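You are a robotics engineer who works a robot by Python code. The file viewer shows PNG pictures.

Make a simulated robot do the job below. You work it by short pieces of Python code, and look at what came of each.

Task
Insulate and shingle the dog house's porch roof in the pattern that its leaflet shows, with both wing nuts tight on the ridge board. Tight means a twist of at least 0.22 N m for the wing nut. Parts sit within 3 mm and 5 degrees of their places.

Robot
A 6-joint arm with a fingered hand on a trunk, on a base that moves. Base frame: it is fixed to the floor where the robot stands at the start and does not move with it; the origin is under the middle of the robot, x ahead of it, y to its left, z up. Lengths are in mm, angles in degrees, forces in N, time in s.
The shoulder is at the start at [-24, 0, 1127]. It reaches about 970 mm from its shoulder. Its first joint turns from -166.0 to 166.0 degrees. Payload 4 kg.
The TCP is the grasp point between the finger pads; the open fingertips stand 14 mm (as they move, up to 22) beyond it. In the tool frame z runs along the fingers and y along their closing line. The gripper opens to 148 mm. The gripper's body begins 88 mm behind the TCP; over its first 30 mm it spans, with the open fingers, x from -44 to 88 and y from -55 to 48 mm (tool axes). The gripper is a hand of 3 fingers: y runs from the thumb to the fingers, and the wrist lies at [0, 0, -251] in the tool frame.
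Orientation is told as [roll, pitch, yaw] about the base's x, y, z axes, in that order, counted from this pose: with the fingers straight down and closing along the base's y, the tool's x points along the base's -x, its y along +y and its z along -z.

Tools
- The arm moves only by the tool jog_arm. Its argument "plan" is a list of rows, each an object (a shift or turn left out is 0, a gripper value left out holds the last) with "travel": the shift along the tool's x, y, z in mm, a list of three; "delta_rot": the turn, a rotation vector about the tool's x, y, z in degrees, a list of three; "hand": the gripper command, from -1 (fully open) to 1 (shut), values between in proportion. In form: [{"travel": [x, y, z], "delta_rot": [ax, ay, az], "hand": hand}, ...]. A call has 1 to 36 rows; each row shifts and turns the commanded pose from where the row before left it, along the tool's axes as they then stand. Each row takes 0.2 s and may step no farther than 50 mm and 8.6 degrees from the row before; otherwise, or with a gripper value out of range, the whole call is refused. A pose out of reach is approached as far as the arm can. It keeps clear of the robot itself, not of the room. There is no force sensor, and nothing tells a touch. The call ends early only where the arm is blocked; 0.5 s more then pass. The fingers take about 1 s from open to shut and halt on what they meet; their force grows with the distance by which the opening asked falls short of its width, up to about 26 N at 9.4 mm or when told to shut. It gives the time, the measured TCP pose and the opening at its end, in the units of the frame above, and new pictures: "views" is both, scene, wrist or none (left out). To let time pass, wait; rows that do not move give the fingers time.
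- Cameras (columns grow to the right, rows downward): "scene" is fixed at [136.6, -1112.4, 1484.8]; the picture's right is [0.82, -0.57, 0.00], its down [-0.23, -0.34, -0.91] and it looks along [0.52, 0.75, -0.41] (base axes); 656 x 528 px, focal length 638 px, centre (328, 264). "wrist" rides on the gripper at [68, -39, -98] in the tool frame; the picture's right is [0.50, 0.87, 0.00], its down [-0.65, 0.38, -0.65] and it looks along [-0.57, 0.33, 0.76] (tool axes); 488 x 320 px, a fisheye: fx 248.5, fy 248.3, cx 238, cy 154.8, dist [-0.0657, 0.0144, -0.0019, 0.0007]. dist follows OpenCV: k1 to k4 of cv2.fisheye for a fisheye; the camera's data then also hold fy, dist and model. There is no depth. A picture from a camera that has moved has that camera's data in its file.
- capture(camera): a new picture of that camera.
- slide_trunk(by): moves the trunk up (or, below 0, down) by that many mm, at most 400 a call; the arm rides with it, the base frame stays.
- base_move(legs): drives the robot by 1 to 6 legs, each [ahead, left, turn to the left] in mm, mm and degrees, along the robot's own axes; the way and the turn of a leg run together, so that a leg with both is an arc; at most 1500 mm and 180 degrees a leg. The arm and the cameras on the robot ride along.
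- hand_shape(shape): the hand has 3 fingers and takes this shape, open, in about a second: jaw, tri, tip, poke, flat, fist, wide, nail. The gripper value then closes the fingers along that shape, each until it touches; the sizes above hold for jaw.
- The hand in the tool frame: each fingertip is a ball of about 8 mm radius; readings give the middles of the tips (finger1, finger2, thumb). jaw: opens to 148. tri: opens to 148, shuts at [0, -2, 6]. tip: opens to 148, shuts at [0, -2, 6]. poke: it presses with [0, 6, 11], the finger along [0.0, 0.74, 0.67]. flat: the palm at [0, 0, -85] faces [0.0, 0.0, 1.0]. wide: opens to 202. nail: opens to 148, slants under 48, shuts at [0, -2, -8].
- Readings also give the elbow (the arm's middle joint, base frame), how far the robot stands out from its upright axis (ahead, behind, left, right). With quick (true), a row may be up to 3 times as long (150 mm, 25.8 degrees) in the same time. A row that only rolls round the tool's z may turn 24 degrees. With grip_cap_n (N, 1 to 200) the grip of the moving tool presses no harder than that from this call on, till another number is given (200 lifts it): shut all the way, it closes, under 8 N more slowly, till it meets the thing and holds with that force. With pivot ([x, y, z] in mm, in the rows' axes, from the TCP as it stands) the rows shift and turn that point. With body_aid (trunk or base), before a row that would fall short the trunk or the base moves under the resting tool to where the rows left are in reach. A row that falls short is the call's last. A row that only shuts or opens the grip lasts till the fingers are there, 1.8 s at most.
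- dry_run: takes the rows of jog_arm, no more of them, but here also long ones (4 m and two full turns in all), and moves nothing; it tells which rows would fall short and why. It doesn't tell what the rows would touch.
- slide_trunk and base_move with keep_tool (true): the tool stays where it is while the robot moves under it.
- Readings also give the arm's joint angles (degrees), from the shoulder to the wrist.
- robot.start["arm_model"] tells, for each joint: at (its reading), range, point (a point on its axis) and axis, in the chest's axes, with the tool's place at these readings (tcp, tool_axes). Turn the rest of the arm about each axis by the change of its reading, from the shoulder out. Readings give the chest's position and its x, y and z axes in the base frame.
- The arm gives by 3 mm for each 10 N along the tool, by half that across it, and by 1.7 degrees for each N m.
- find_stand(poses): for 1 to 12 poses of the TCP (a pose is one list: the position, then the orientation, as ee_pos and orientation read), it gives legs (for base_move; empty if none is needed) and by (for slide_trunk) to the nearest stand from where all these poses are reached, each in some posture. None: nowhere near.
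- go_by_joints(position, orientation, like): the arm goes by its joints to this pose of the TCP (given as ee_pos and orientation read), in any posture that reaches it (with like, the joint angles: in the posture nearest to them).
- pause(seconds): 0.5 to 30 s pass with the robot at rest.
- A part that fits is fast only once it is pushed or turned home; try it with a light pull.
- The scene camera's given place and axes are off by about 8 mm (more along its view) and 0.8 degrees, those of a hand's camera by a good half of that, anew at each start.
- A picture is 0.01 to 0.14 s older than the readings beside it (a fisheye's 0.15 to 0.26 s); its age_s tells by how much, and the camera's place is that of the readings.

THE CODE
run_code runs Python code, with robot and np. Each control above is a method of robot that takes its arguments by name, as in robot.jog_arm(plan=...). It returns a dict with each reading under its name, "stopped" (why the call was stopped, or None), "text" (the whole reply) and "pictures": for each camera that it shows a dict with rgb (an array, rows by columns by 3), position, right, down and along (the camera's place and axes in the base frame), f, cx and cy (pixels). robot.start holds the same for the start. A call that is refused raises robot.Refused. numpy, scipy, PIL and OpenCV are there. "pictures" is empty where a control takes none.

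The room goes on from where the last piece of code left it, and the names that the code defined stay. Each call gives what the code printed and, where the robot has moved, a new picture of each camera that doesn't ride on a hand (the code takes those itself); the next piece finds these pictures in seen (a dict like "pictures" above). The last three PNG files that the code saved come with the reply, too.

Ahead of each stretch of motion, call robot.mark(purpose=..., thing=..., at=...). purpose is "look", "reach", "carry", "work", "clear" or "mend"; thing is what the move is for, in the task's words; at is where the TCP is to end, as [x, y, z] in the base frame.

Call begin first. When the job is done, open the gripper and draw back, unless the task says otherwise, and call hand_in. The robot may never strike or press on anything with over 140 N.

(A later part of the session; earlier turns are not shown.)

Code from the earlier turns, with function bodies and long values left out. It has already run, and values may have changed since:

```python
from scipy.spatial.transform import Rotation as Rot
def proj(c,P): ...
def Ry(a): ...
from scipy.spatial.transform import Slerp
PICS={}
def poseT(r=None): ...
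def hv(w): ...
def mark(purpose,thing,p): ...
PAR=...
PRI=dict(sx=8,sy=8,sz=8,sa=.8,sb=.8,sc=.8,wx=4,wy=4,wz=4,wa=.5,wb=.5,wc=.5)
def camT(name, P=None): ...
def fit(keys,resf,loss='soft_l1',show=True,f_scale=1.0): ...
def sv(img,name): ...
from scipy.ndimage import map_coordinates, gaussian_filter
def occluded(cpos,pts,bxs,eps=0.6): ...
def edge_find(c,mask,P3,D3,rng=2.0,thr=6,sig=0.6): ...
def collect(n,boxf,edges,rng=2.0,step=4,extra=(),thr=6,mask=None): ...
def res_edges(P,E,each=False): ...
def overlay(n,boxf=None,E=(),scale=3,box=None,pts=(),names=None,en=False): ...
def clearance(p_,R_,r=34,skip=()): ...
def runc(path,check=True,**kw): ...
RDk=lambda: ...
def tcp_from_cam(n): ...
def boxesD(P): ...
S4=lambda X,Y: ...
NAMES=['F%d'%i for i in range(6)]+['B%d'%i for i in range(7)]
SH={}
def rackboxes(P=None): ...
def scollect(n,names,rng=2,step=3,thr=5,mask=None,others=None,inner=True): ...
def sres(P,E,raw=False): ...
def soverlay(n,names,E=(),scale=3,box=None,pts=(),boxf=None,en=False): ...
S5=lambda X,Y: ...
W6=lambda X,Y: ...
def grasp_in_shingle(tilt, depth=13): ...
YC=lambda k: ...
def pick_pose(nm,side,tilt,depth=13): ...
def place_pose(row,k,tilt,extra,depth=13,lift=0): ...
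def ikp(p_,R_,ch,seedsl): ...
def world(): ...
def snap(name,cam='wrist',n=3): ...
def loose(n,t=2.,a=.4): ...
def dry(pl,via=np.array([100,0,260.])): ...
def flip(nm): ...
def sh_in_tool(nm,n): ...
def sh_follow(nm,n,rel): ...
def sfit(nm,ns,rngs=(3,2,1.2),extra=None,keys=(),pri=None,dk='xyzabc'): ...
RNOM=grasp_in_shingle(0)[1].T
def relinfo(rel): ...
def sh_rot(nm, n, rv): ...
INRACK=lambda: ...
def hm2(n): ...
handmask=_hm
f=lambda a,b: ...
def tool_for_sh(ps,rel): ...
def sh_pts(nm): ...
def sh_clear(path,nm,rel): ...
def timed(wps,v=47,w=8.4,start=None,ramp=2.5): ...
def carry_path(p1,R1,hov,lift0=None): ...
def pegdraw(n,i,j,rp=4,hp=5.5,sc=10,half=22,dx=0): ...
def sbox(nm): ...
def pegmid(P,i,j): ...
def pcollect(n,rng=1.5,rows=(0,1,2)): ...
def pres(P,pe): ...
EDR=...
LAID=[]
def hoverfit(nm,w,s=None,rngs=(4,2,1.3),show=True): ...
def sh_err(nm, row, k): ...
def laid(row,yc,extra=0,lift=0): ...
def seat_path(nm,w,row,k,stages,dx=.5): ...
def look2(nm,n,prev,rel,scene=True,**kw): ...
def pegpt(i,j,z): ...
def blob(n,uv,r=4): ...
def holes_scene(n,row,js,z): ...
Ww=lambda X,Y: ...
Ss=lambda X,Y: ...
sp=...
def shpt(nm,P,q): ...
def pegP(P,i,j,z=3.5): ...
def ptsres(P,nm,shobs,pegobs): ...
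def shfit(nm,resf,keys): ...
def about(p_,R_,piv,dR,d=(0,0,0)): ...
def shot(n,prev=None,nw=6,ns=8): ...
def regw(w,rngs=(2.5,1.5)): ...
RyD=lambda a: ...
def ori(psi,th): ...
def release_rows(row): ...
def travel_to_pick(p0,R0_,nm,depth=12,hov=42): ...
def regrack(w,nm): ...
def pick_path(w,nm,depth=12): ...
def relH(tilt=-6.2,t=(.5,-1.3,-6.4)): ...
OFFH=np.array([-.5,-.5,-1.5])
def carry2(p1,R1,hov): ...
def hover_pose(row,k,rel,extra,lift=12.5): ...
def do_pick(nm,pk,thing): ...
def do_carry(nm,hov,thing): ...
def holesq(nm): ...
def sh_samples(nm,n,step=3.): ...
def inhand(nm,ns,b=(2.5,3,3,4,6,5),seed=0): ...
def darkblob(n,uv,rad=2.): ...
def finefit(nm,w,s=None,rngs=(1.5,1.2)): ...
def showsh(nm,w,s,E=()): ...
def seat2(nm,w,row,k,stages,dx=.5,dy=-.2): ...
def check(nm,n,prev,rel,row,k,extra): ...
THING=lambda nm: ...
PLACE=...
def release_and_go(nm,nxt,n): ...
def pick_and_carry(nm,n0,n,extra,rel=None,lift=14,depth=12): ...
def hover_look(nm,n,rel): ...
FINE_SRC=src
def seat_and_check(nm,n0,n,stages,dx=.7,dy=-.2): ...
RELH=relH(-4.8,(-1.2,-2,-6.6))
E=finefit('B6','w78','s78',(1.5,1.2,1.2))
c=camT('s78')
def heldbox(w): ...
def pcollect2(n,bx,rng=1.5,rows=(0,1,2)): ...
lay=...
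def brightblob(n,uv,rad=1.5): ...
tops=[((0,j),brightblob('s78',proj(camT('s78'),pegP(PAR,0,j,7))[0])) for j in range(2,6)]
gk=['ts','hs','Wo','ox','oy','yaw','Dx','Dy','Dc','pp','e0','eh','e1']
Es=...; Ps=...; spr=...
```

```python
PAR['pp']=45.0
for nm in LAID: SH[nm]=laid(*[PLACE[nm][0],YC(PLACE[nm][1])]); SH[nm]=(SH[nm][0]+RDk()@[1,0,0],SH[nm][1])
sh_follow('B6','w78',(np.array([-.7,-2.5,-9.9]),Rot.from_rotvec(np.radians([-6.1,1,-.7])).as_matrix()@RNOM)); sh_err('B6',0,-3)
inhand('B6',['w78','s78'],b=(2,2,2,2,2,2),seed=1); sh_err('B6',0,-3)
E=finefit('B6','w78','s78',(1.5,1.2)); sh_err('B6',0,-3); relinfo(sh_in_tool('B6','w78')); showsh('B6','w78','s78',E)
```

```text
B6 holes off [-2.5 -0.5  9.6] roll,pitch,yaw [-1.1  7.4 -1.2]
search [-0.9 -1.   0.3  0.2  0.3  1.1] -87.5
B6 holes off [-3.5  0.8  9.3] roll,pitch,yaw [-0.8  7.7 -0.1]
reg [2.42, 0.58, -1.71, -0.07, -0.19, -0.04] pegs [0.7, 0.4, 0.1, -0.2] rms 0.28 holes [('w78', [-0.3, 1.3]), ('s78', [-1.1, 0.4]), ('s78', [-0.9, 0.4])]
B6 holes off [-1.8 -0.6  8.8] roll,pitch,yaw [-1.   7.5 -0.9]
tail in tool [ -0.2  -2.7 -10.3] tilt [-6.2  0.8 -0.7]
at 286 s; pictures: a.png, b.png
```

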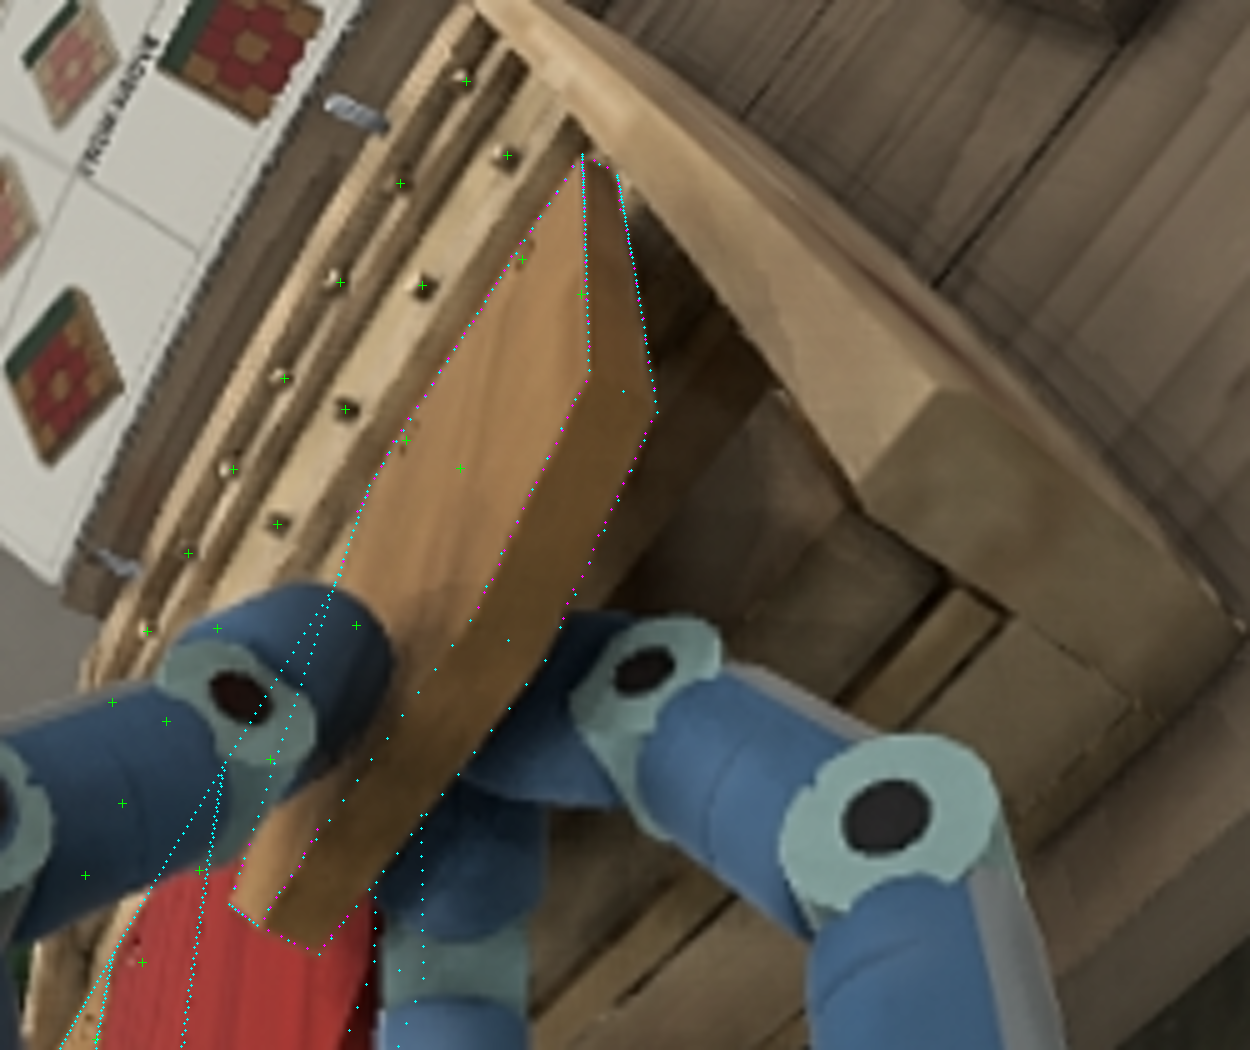

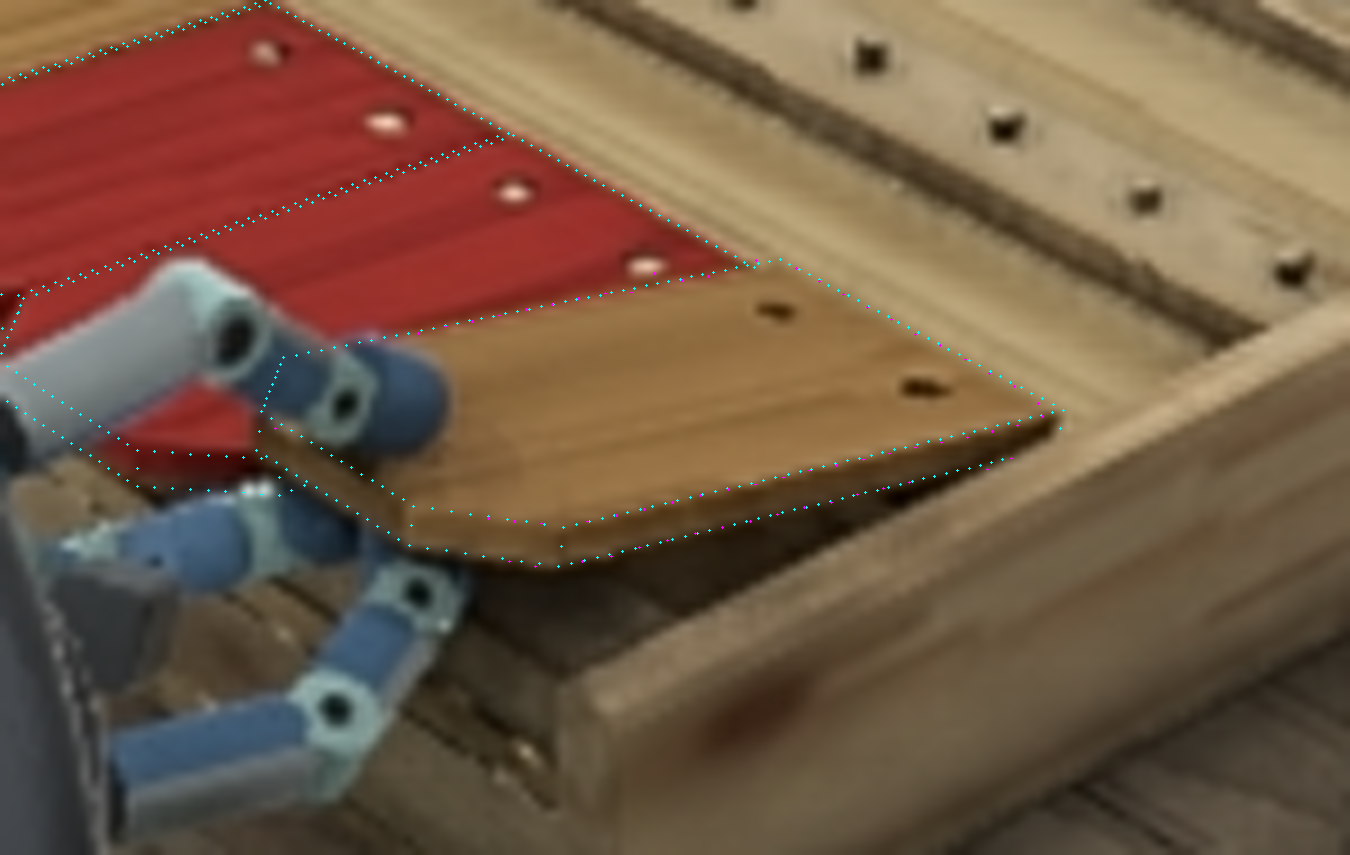

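```python
FINE_SRC=FINE_SRC.replace(".3 if n[0]=='s' else .6",".09 if n[0]=='s' else 1."); exec(FINE_SRC)
PAR['so_x']=.15; PAR['so_y']=-.2
E=finefit('B6','w78','s78',(1.5,1.3,1.2)); sh_err('B6',0,-3); relinfo(sh_in_tool('B6','w78')); showsh('B6','w78','s78',E)
```

```text
reg [1.62, 0.18, -1.22, -0.09, -0.15, -0.02] pegs [0.6, 0.4, 0.2, -0.1] rms 0.27 holes [('w78', [-0.3, 1.3]), ('s78', [-0.9, 0.4]), ('s78', [-0.6, 0.4])]
B6 holes off [-2.8 -1.   9.2] roll,pitch,yaw [-1.   7.6 -0.8]
tail in tool [  0.   -2.7 -10.5] tilt [-6.2  0.7 -0.7]
at 286 s; pictures: a.png, b.png
```

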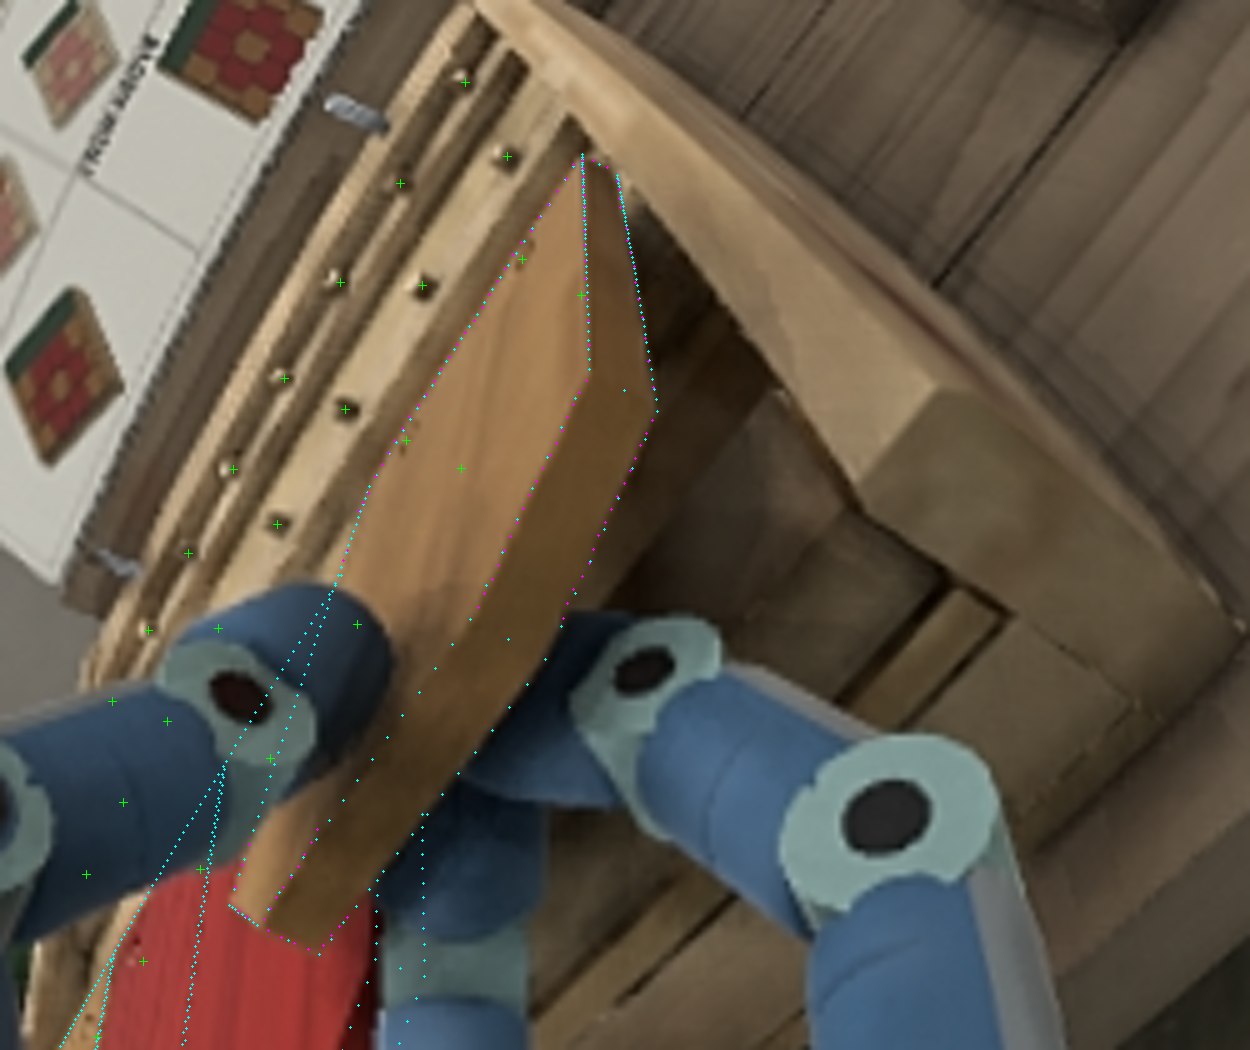

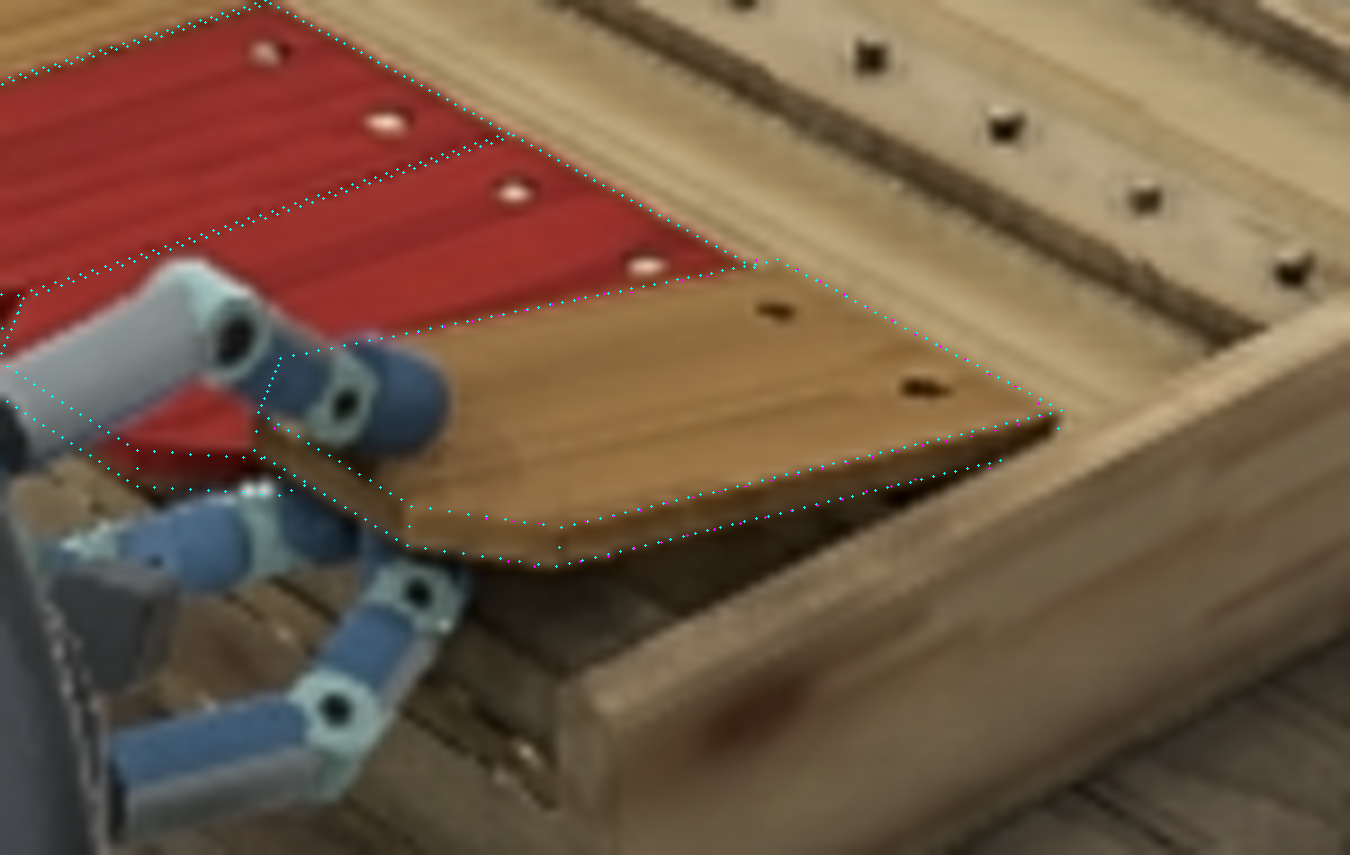

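```python
seat_and_check('B6','78','79',[(7.6,9.5,2),(8,2.2,3),(10,-2,1)],dx=1.8,dy=-.1)
```

```text
(3.2, 'eave')
rows 6 err 0.0 margin 15 max dq [0. 2. 1. 1. 2. 1.] end [ -68.   56.  132. -112.   92.    8.]
t 287.3 T [24.6 74.9 71.4] z [0.99, -0.003, -0.141] y [-0.141, 0.016, -0.99] w 10.0 q [ -68.   56.  132. -112.   92.    8.] stop None
B6 holes off [ 0.8  0.5 -1. ] roll,pitch,yaw [-0.1  9.8  0.1]
search [-0.3 -0.2 -0.4  0.  -1.2  0.3] -93.3
reg [1.22, 0.13, -0.9, -0.3, -0.12, -0.08] pegs [0.7, 0.6, 0.3, 0.3] rms 0.34 holes [('w79', [-0.1, 1.1]), ('s79', [-0.3, 0.6]), ('s79', [-0.3, 0.5])]
B6 holes off [ 1.  -0.1  6.5] roll,pitch,yaw [-0.1  6.2 -0. ]
tail in tool [  0.2  -1.7 -10.8] tilt [-2.6  0.6 -0.6]
at 288 s; pictures: scene, a.png, b.png, c.png
```

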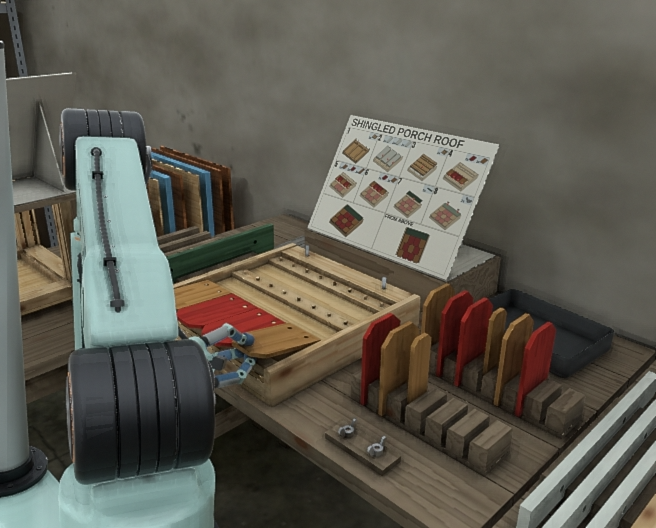

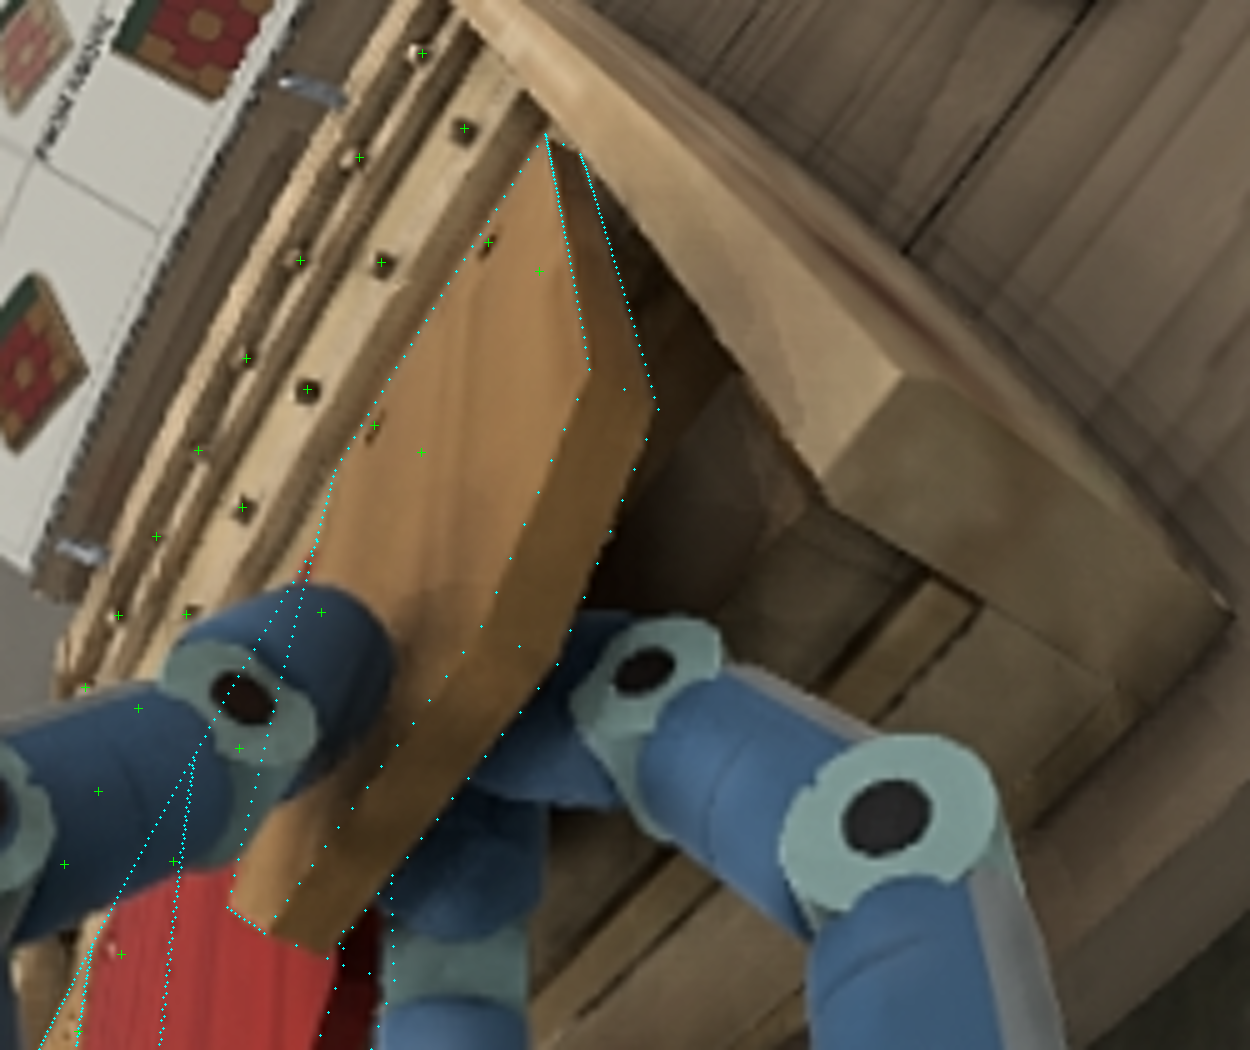

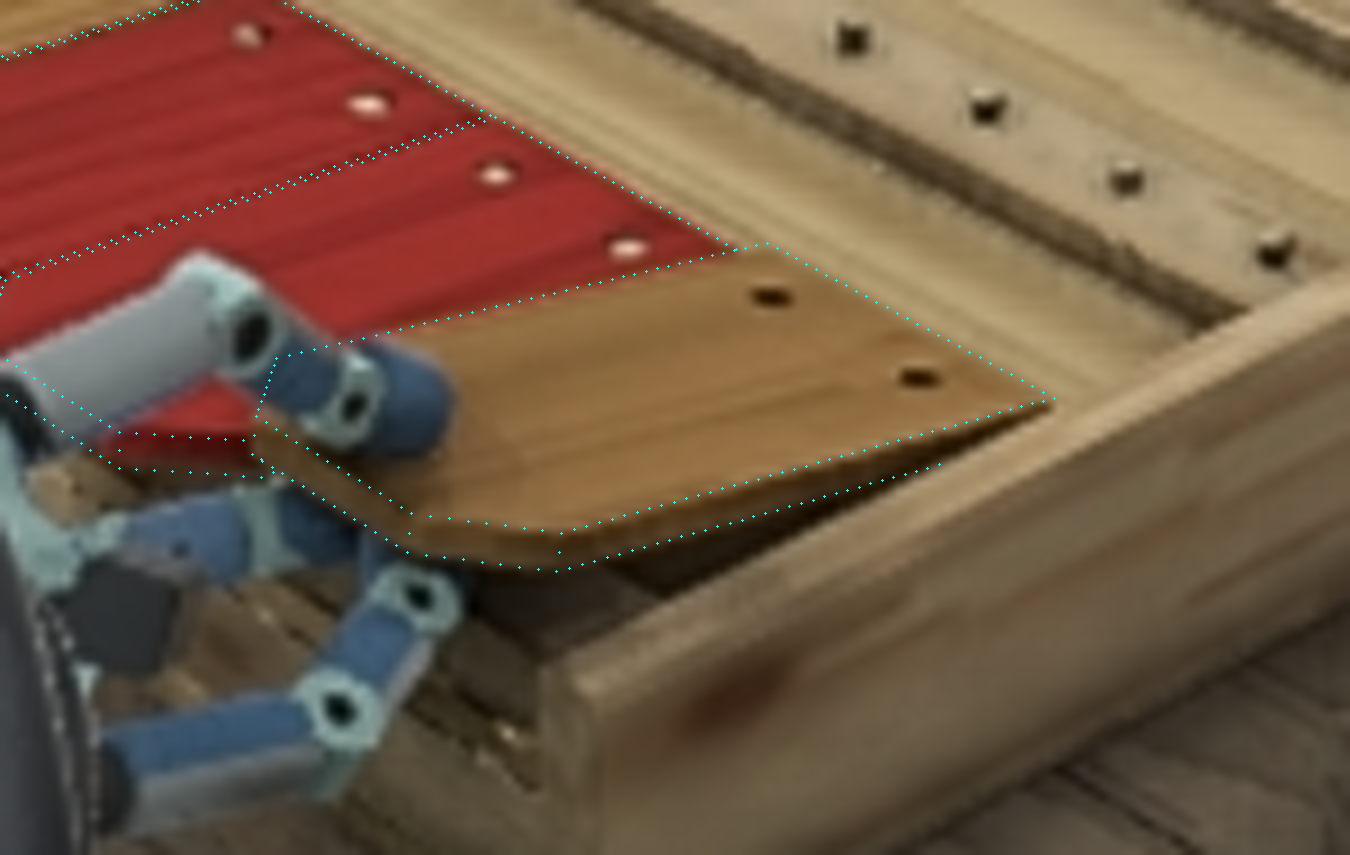

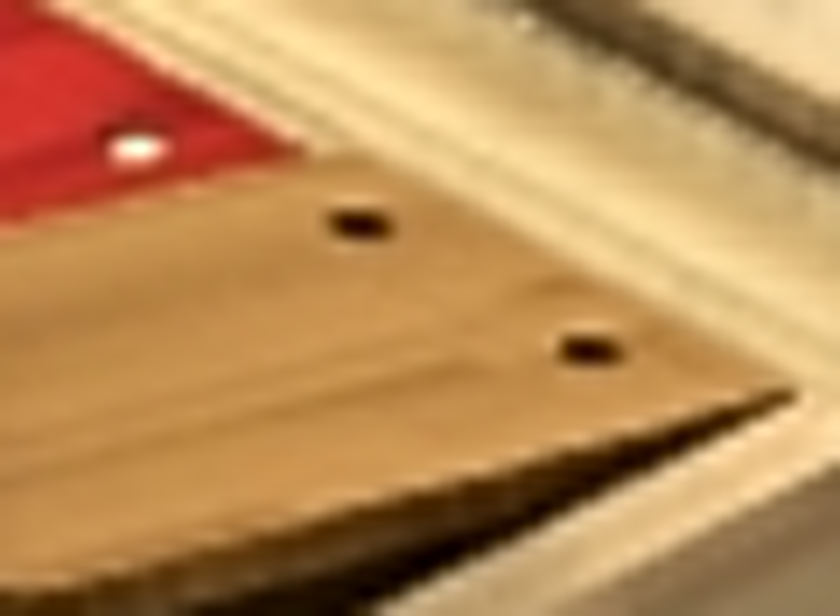

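```python
def nudge(nm,n0,n,steps):
    row,k=PLACE[nm]; pa,Ra=poseT(); rel=sh_in_tool(nm,'w'+n0); path=[(pa,Ra,1.)]+[(pa+RDk()@Ry(PAR['bs'])@np.array(d,float),Ra,1.) for d in steps]
    mark('work',THING(nm)+' onto its pegs',path[-1][0]); runc(path); return check(nm,n,n0,rel,row,k,0)
nudge('B6','79','80',[(.6,.3,0),(1.1,.5,0),(1.5,.5,0)])
```

```text
rows 3 err 0.0 margin 15 max dq [0. 0. 0. 0. 0. 0.] end [ -67.   56.  132. -112.   92.    8.]
t 288.4 T [24.2 75.1 70.2] z [0.99, -0.003, -0.141] y [-0.141, 0.016, -0.99] w 10.0 q [ -67.   56.  132. -112.   92.    8.] stop None
B6 holes off [2.7 0.3 5.7] roll,pitch,yaw [-0.   6.3  0.1]
search [-0.6 -0.5  0.3 -0.3  1.2  0.8] -91.7
reg [1.82, -0.58, -3.34, -0.14, -0.15, -0.11] pegs [0.7, 0.2, 0.2, 0.0] rms 0.37 holes [('w80', [0.0, -0.6]), ('w80', [-0.4, -0.1]), ('s80', [0.5, 0.4]), ('s80', [-0.2, 0.1])]
B6 holes off [2.7 0.7 1.3] roll,pitch,yaw [-0.1  8.3  0.3]
tail in tool [  0.3  -2.2 -10.8] tilt [-4.6  0.2 -0.8]
at 289 s; pictures: scene, a.png, b.png, c.png
```

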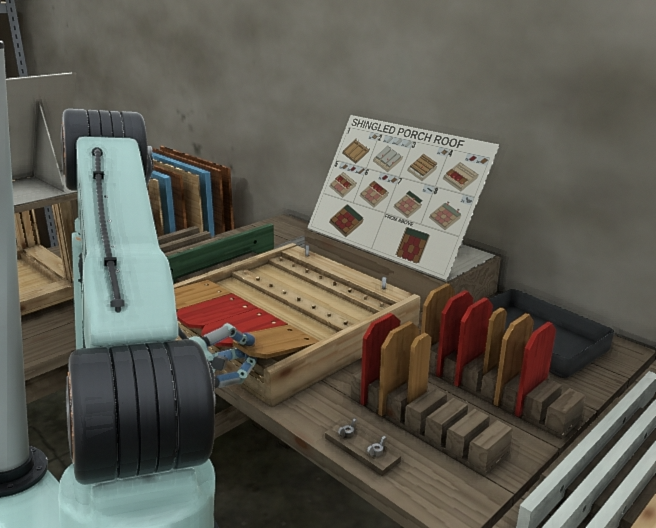

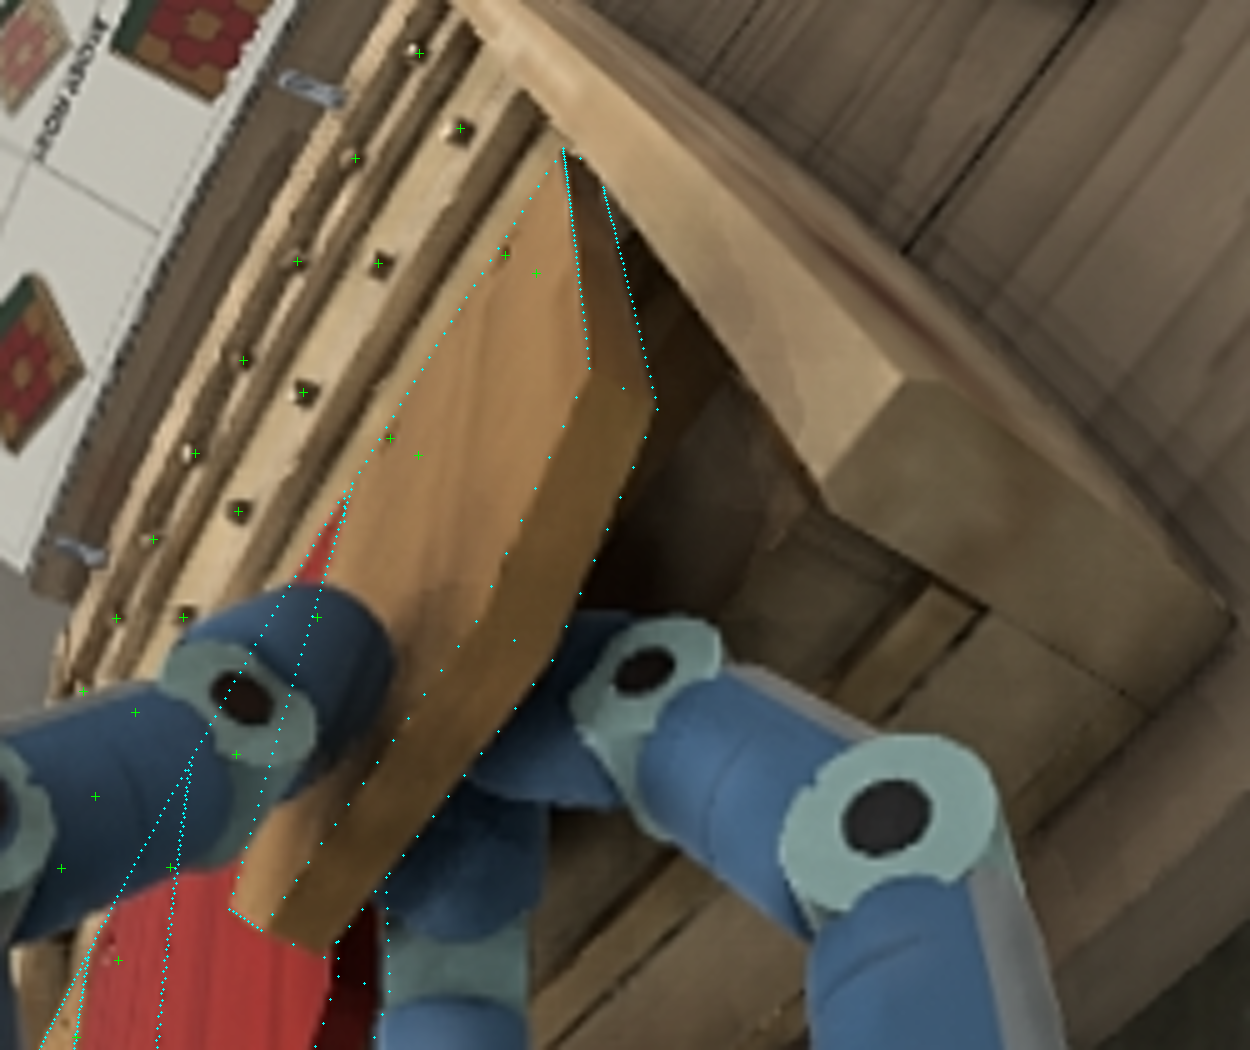

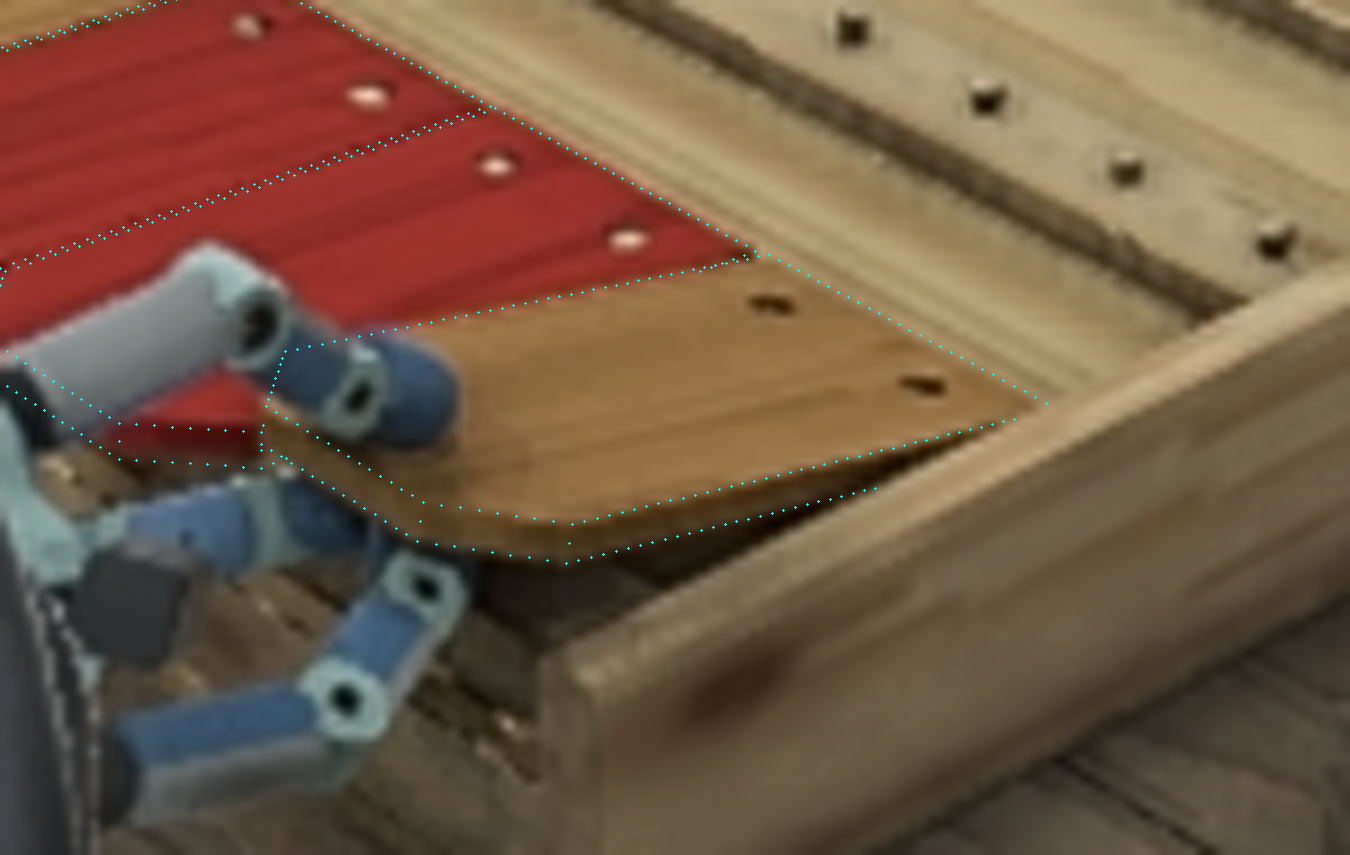

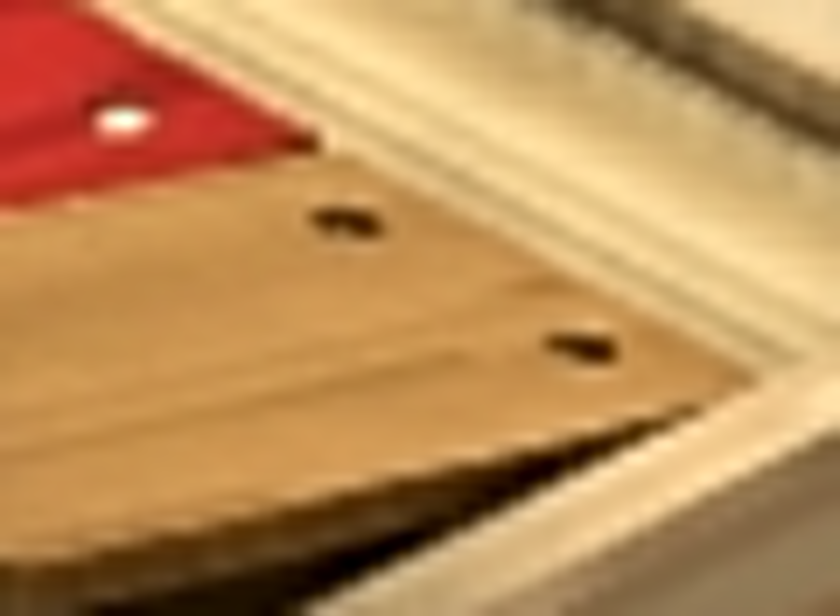

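```python
PLACE.update({'B5':(1,-2),'B4':(1,0),'B3':(1,-3.5),'B2':(1,2),'F2':(1,3.5)})
def carry2(p1,R1,hov):
    ph=hov[0]; p1=np.array(p1,float); z=hov[1][:,2]; ps1=np.degrees(np.arctan2(z[1],z[0])); th1=-np.degrees(np.arcsin(z[2]))
    o=lambda t,s=None:ori(-90+(ps1+90)*t,90+(th1-90)*(t if s is None else s))
    top=np.array([p1[0]-12,p1[1]+2,303.]); mid=np.array([.5*top[0]+.5*ph[0]-10,.5*top[1]+.5*ph[1],278.]); q1=.5*top+.5*mid+[0,0,14]; pre=ph+[-8,-14,48]; q2=.5*mid+.5*pre+[0,0,14]
    return [(np.r_[p1[:2],p1[2]+55],R1),(top,o(.04,.08)),(q1,o(.3,.36)),(mid,o(.55,.62)),(q2,o(.8,.85)),(pre,o(.96,.98)),hov]
def release_rows(row):
    pa,Ra=poseT(); ex=RDk()@[1,0,0]; up=np.array([0,0,1.])
    st=[(0,0,17),(4,0,24),(10,-2.5,30),(19,-5,36),(33,-4,36)]
    return [(pa,Ra,1.)]+[(pa-b*ex+h*up,Ra,hv(w)) for b,h,w in st]
release_and_go('B6','B5','81')
# dry look at the row-two poses
for ex,lift in((13,14),(13,10.5),(13.3,3.5),(15.3,-.7)):
    p_,R_=hover_pose(1,-2,RELH,ex,lift); print(ex,lift,clearance(p_+OFFH,R_,10))
print(pick_path('w81','B5')[-1][0])
```

```text
rows 22 err 0.2 margin 3 max dq [ 9. 10. 16. 15. 12. 16.] end [  7.  45.  54.   1.  74. -97.]
clear (12.6, 'B6', 26) (180.9, 'B6', 13)
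t 290.8 T [-10.   73.9  65.6] z [0.99, -0.005, -0.143] y [-0.143, 0.017, -0.99] w 36.4 q [ -73.   58.  133. -107.   92.   11.] stop None
t 294.7 T [ 336.2 -300.5  179.3] z [0.007, 0.003, -1.0] y [0.002, 1.0, 0.003] w 36.4 q [  7.  45.  54.   1.  73. -97.] stop None
reg [1.43, -1.51, 0.79, 0.02, 0.15, -0.07] 584 0.5
B5 n 93 rms 0.43
tail moved [ 0.6  0.2 -0.4] [-0.   0.   0.4]
13 14 (11.8, 'F3', 18)
13 10.5 (8.3, 'F3', 18)
13.3 3.5 (2.2, 'F3', 18)
15.3 -0.7 (3.8, 'F3', 18)
pick step [ -1.5   1.4 -42.3]
[ 334.7 -298.7  136.8]
at 295 s; pictures: scene, c.png
```

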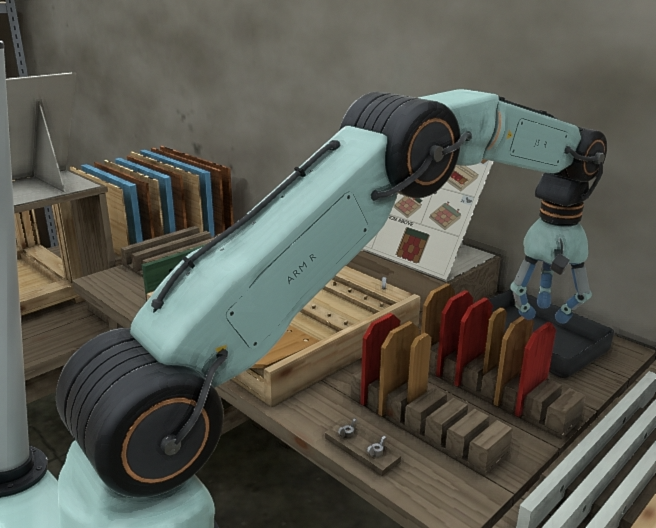

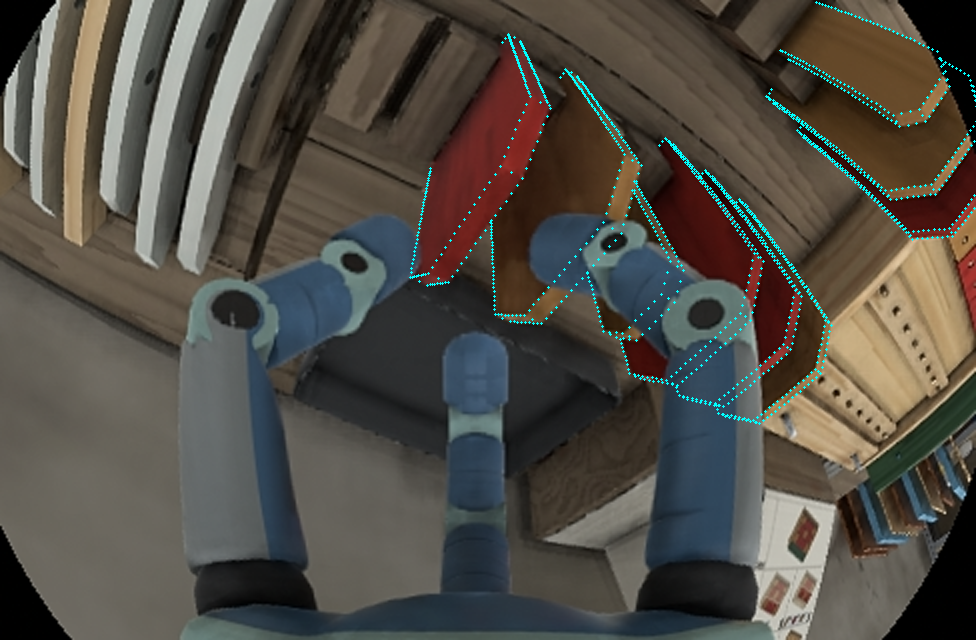

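```python
pick_and_carry('B5','81','82',13,lift=15)
```

```text
pick step [ -1.5   1.4 -42.3]
rows 25 err 0.2 margin 22 max dq [ 6.  8. 10. 10.  7. 10.] end [ -57.   49.  120. -121.   79.   -9.]
clear (13.8, 'B4', 23) (24.7, 'B4') (96.6, 'B6', 13)
t 296.3 T [ 333.  -296.7  135.4] z [-0.005, -0.0, -1.0] y [-0.0, 1.0, 0.0] w 36.4 q [  7.  47.  57.   1.  69. -97.] stop None
t 297.8 T [ 332.9 -296.6  135.8] z [-0.005, -0.0, -1.0] y [-0.0, 1.0, 0.0] w 8.8 q [  7.  47.  57.   1.  69. -97.] stop None
[[7.8, 5.6, 6.0], [-12.4, 7.0, 5.7], [0.2, -16.4, 7.0]]
9.6 [[4.9, 5.4, 4.5], [-7.2, 6.2, 4.2], [0.3, -14.0, 5.6]]
rows 21 err 0.2 margin 22 max dq [ 6.  8. 10. 11.  7. 10.] end [ -57.   49.  120. -121.   79.   -9.]
t 303.2 T [132.7 117.6  96.6] z [0.975, -0.022, -0.222] y [-0.221, 0.007, -0.975] w 8.4 q [ -56.   48.  120. -121.   78.  -10.] stop None
search [ 0.7  0.7  0.6  2.6 -0.5 -1.4] -89.7
B5 holes off [-1.4 -3.5 22. ] roll,pitch,yaw [ 1.6 13.  -3.1]
B6 n 140 rms 0.43
B6 holes off [ 1.2  0.8 -1.3] roll,pitch,yaw [-0.5 -0.   0.6]
reg [-0.51, 0.98, -1.29, -0.29, -0.18, -0.61] pegs [0.8, -0.4, -0.4, 0.0, -0.1, -0.0] rms 0.36 holes [('w82', [0.0, -0.3]), ('w82', [0.9, -1.6]), ('s82', [0.9, -0.1]), ('s82', [0.5, -0.1])]
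B5 holes off [ 2.2 -3.  19.9] roll,pitch,yaw [ 1.7 12.6 -2.7]
tail in tool [-2.5 -2.6 -6.2] tilt [-4.3  1.7  2.3]
at 304 s; pictures: scene, a.png, b.png
```

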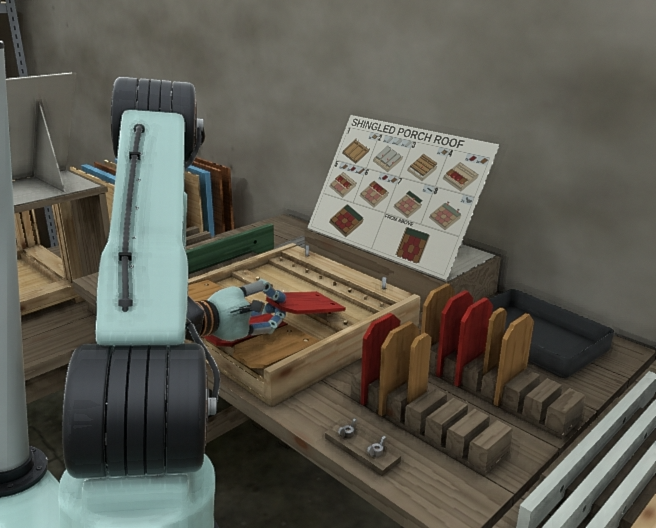

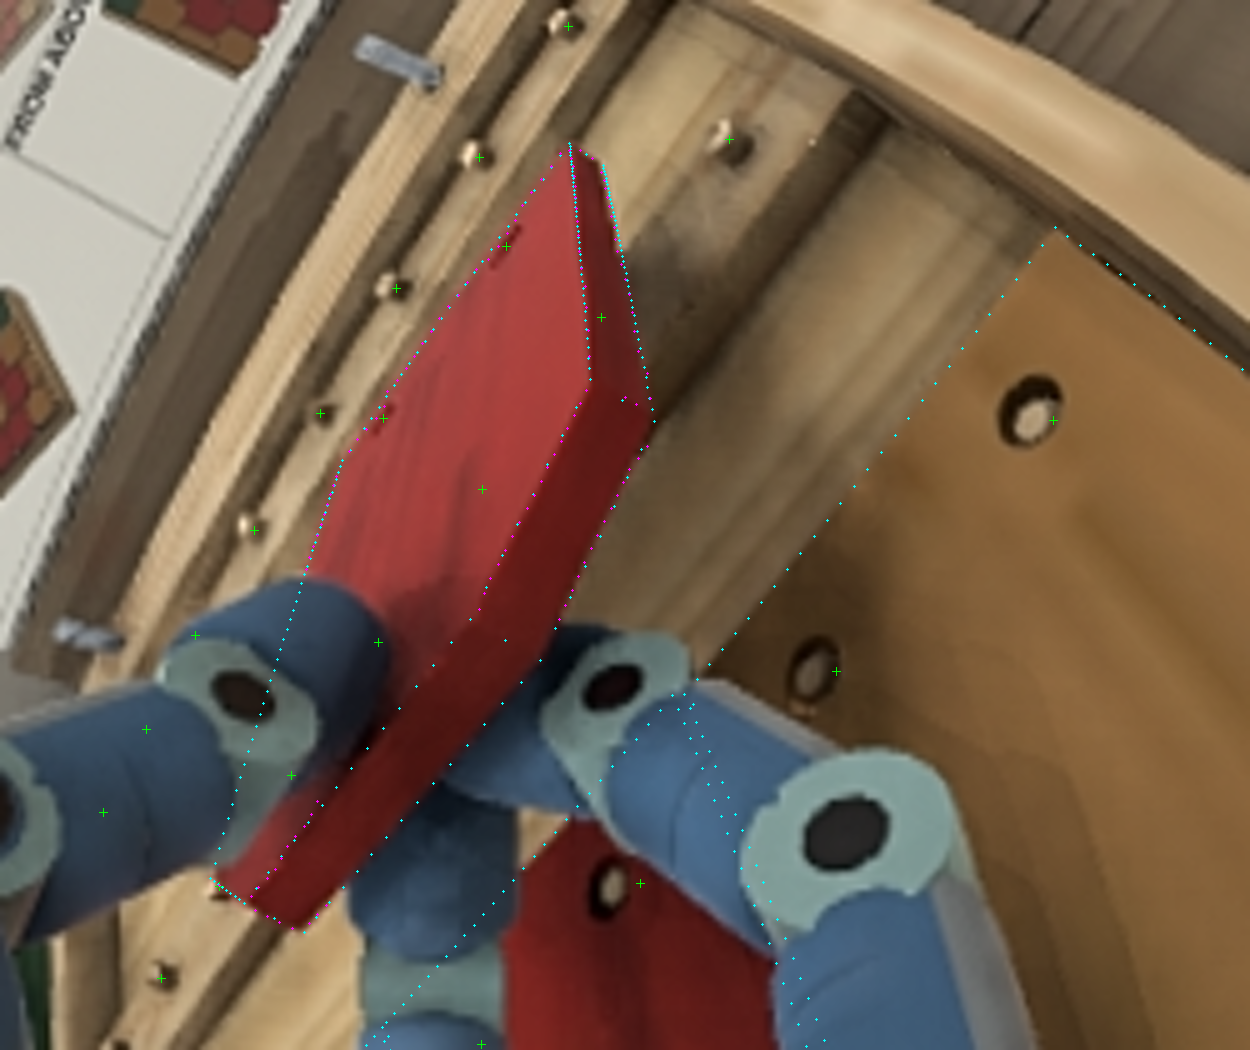

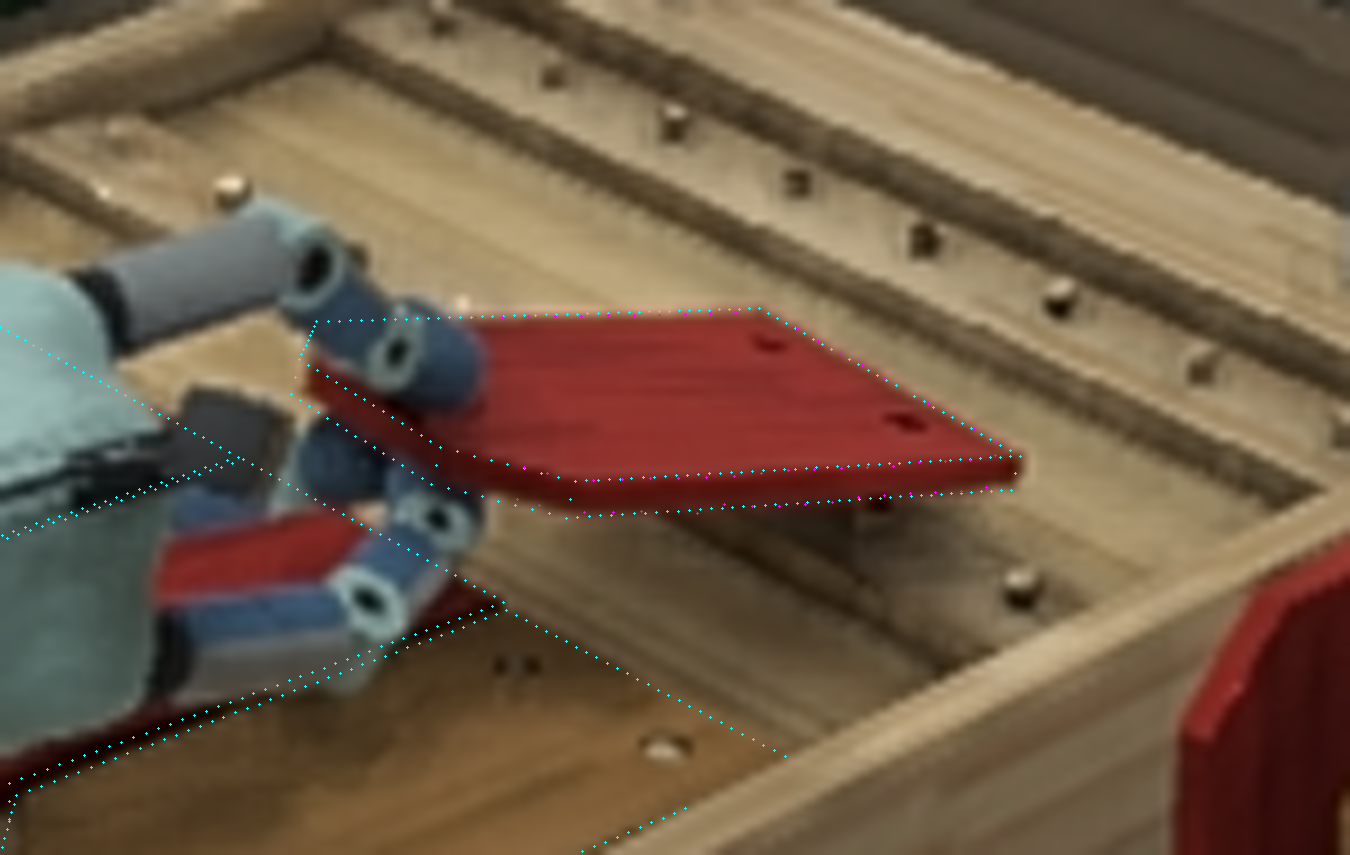

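```python
FINE_SRC=FINE_SRC.replace("res_edges(P,Ed)*.7","res_edges(P,Ed)*.45").replace("sres(P,El)*.4","sres(P,El)*.25"); exec(FINE_SRC)
def scene_corr(nm,s,gain=.7):
    c=camT(s); d=[]
    for q in holesq(nm):
        m=proj(c,shpt(nm,PAR,q))[0]; uv,v,ok=darkblob(s,m)
        if ok and v>.02: d.append(uv[0]-m[0]-PAR['so_x'])
    if not d: return 0.
    P0=shpt(nm,PAR,holesq(nm)).mean(0); g=(proj(c,P0+RDk()@[1,.22,0])-proj(c,P0))[0,0]; print('scene says x',np.round(np.array(d)/g,1)); return gain*np.mean(d)/g
def seat3(nm,n0,n,stages,tx=1.,ty=.4,cx=None):
    row,k=PLACE[nm]; w='w'+n0; cx=scene_corr(nm,'s'+n0) if cx is None else cx
    rel=sh_in_tool(nm,w); pc,Rc=tcp_from_cam(w); pa,Ra=poseT(); path=[(pa,Ra,1.)]
    for ex,lift,m,ddx in stages:
        ps=laid(row,YC(k),ex,lift); pt,Rt_=tool_for_sh((ps[0]+RDk()@[.5+tx+ddx-cx,ty-.22*cx,0],ps[1]),rel); dR=Rt_@Rc.T; tgt=(pa+pt-pc,dR@Ra)
        p1,R1,_=path[-1]; sl=Slerp([0,1],Rot.from_matrix([R1,tgt[1]]))
        for t in np.arange(1,m+1)/m: path.append((p1+(tgt[0]-p1)*t,sl(t).as_matrix(),1.))
    cl=[clearance(p_+pc-pa,R_,10)[:2] for p_,R_,h in path]; print(min(cl)); assert min(cl)[0]>0
    mark('carry',THING(nm),path[-1][0]); r=runc(path); return check(nm,n,n0,rel,row,k,0)
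E=finefit('B5','w82','s82',(1.5,1.3,1.2)); sh_err('B5',1,-2); print(scene_corr('B5','s82'))
ST1=[(13,11,2,-.6),(14,3,2,-.4),(16.3,-2,1,.1),(16.3,-2,1,.7)]
seat3('B5','82','83',ST1)
```

```text
reg [1.67, 0.83, -2.35, -0.12, -0.18, -0.25] pegs [-0.6, -0.4, -1.0, 0.6, 0.4, 0.3] rms 0.34 holes [('w82', [0.1, -0.4]), ('w82', [1.0, -1.8]), ('s82', [0.4, -0.1]), ('s82', [0.2, -0.1])]
B5 holes off [ 4.1 -2.3 19.1] roll,pitch,yaw [ 1.9 12.7 -2.1]
scene says x [0.9 0.2]
0.37197178546698434
scene says x [0.9 0.2]
(2.2, 'F3')
rows 6 err 0.1 margin 25 max dq [0. 1. 1. 2. 3. 1.] end [ -55.   47.  122. -124.   75.  -11.]
t 305.1 T [129.6 113.5  83.9] z [0.96, 0.023, -0.281] y [-0.28, -0.032, -0.96] w 8.5 q [ -55.   48.  122. -124.   75.  -10.] stop None
B5 holes off [ 0.1 -1.  -1.3] roll,pitch,yaw [-0.3 15.9 -0.1]
search [ 0.3  0.1 -0.2 -0.  -0.   0.7] -95.3
reg [0.84, -0.0, -1.2, -0.23, -0.34, -0.61] pegs [0.9, 0.2, 0.2, -0.7, -0.8] rms 0.28 holes [('w83', [0.5, -1.1]), ('s83', [0.3, -0.1]), ('s83', [0.1, -0.3])]
B5 holes off [2.  0.4 3.3] roll,pitch,yaw [-0.2 13.5  0.7]
tail in tool [-1.9 -2.1 -6.6] tilt [-1.9  0.7  2.1]
at 306 s; pictures: scene, a.png, b.png, c.png
```

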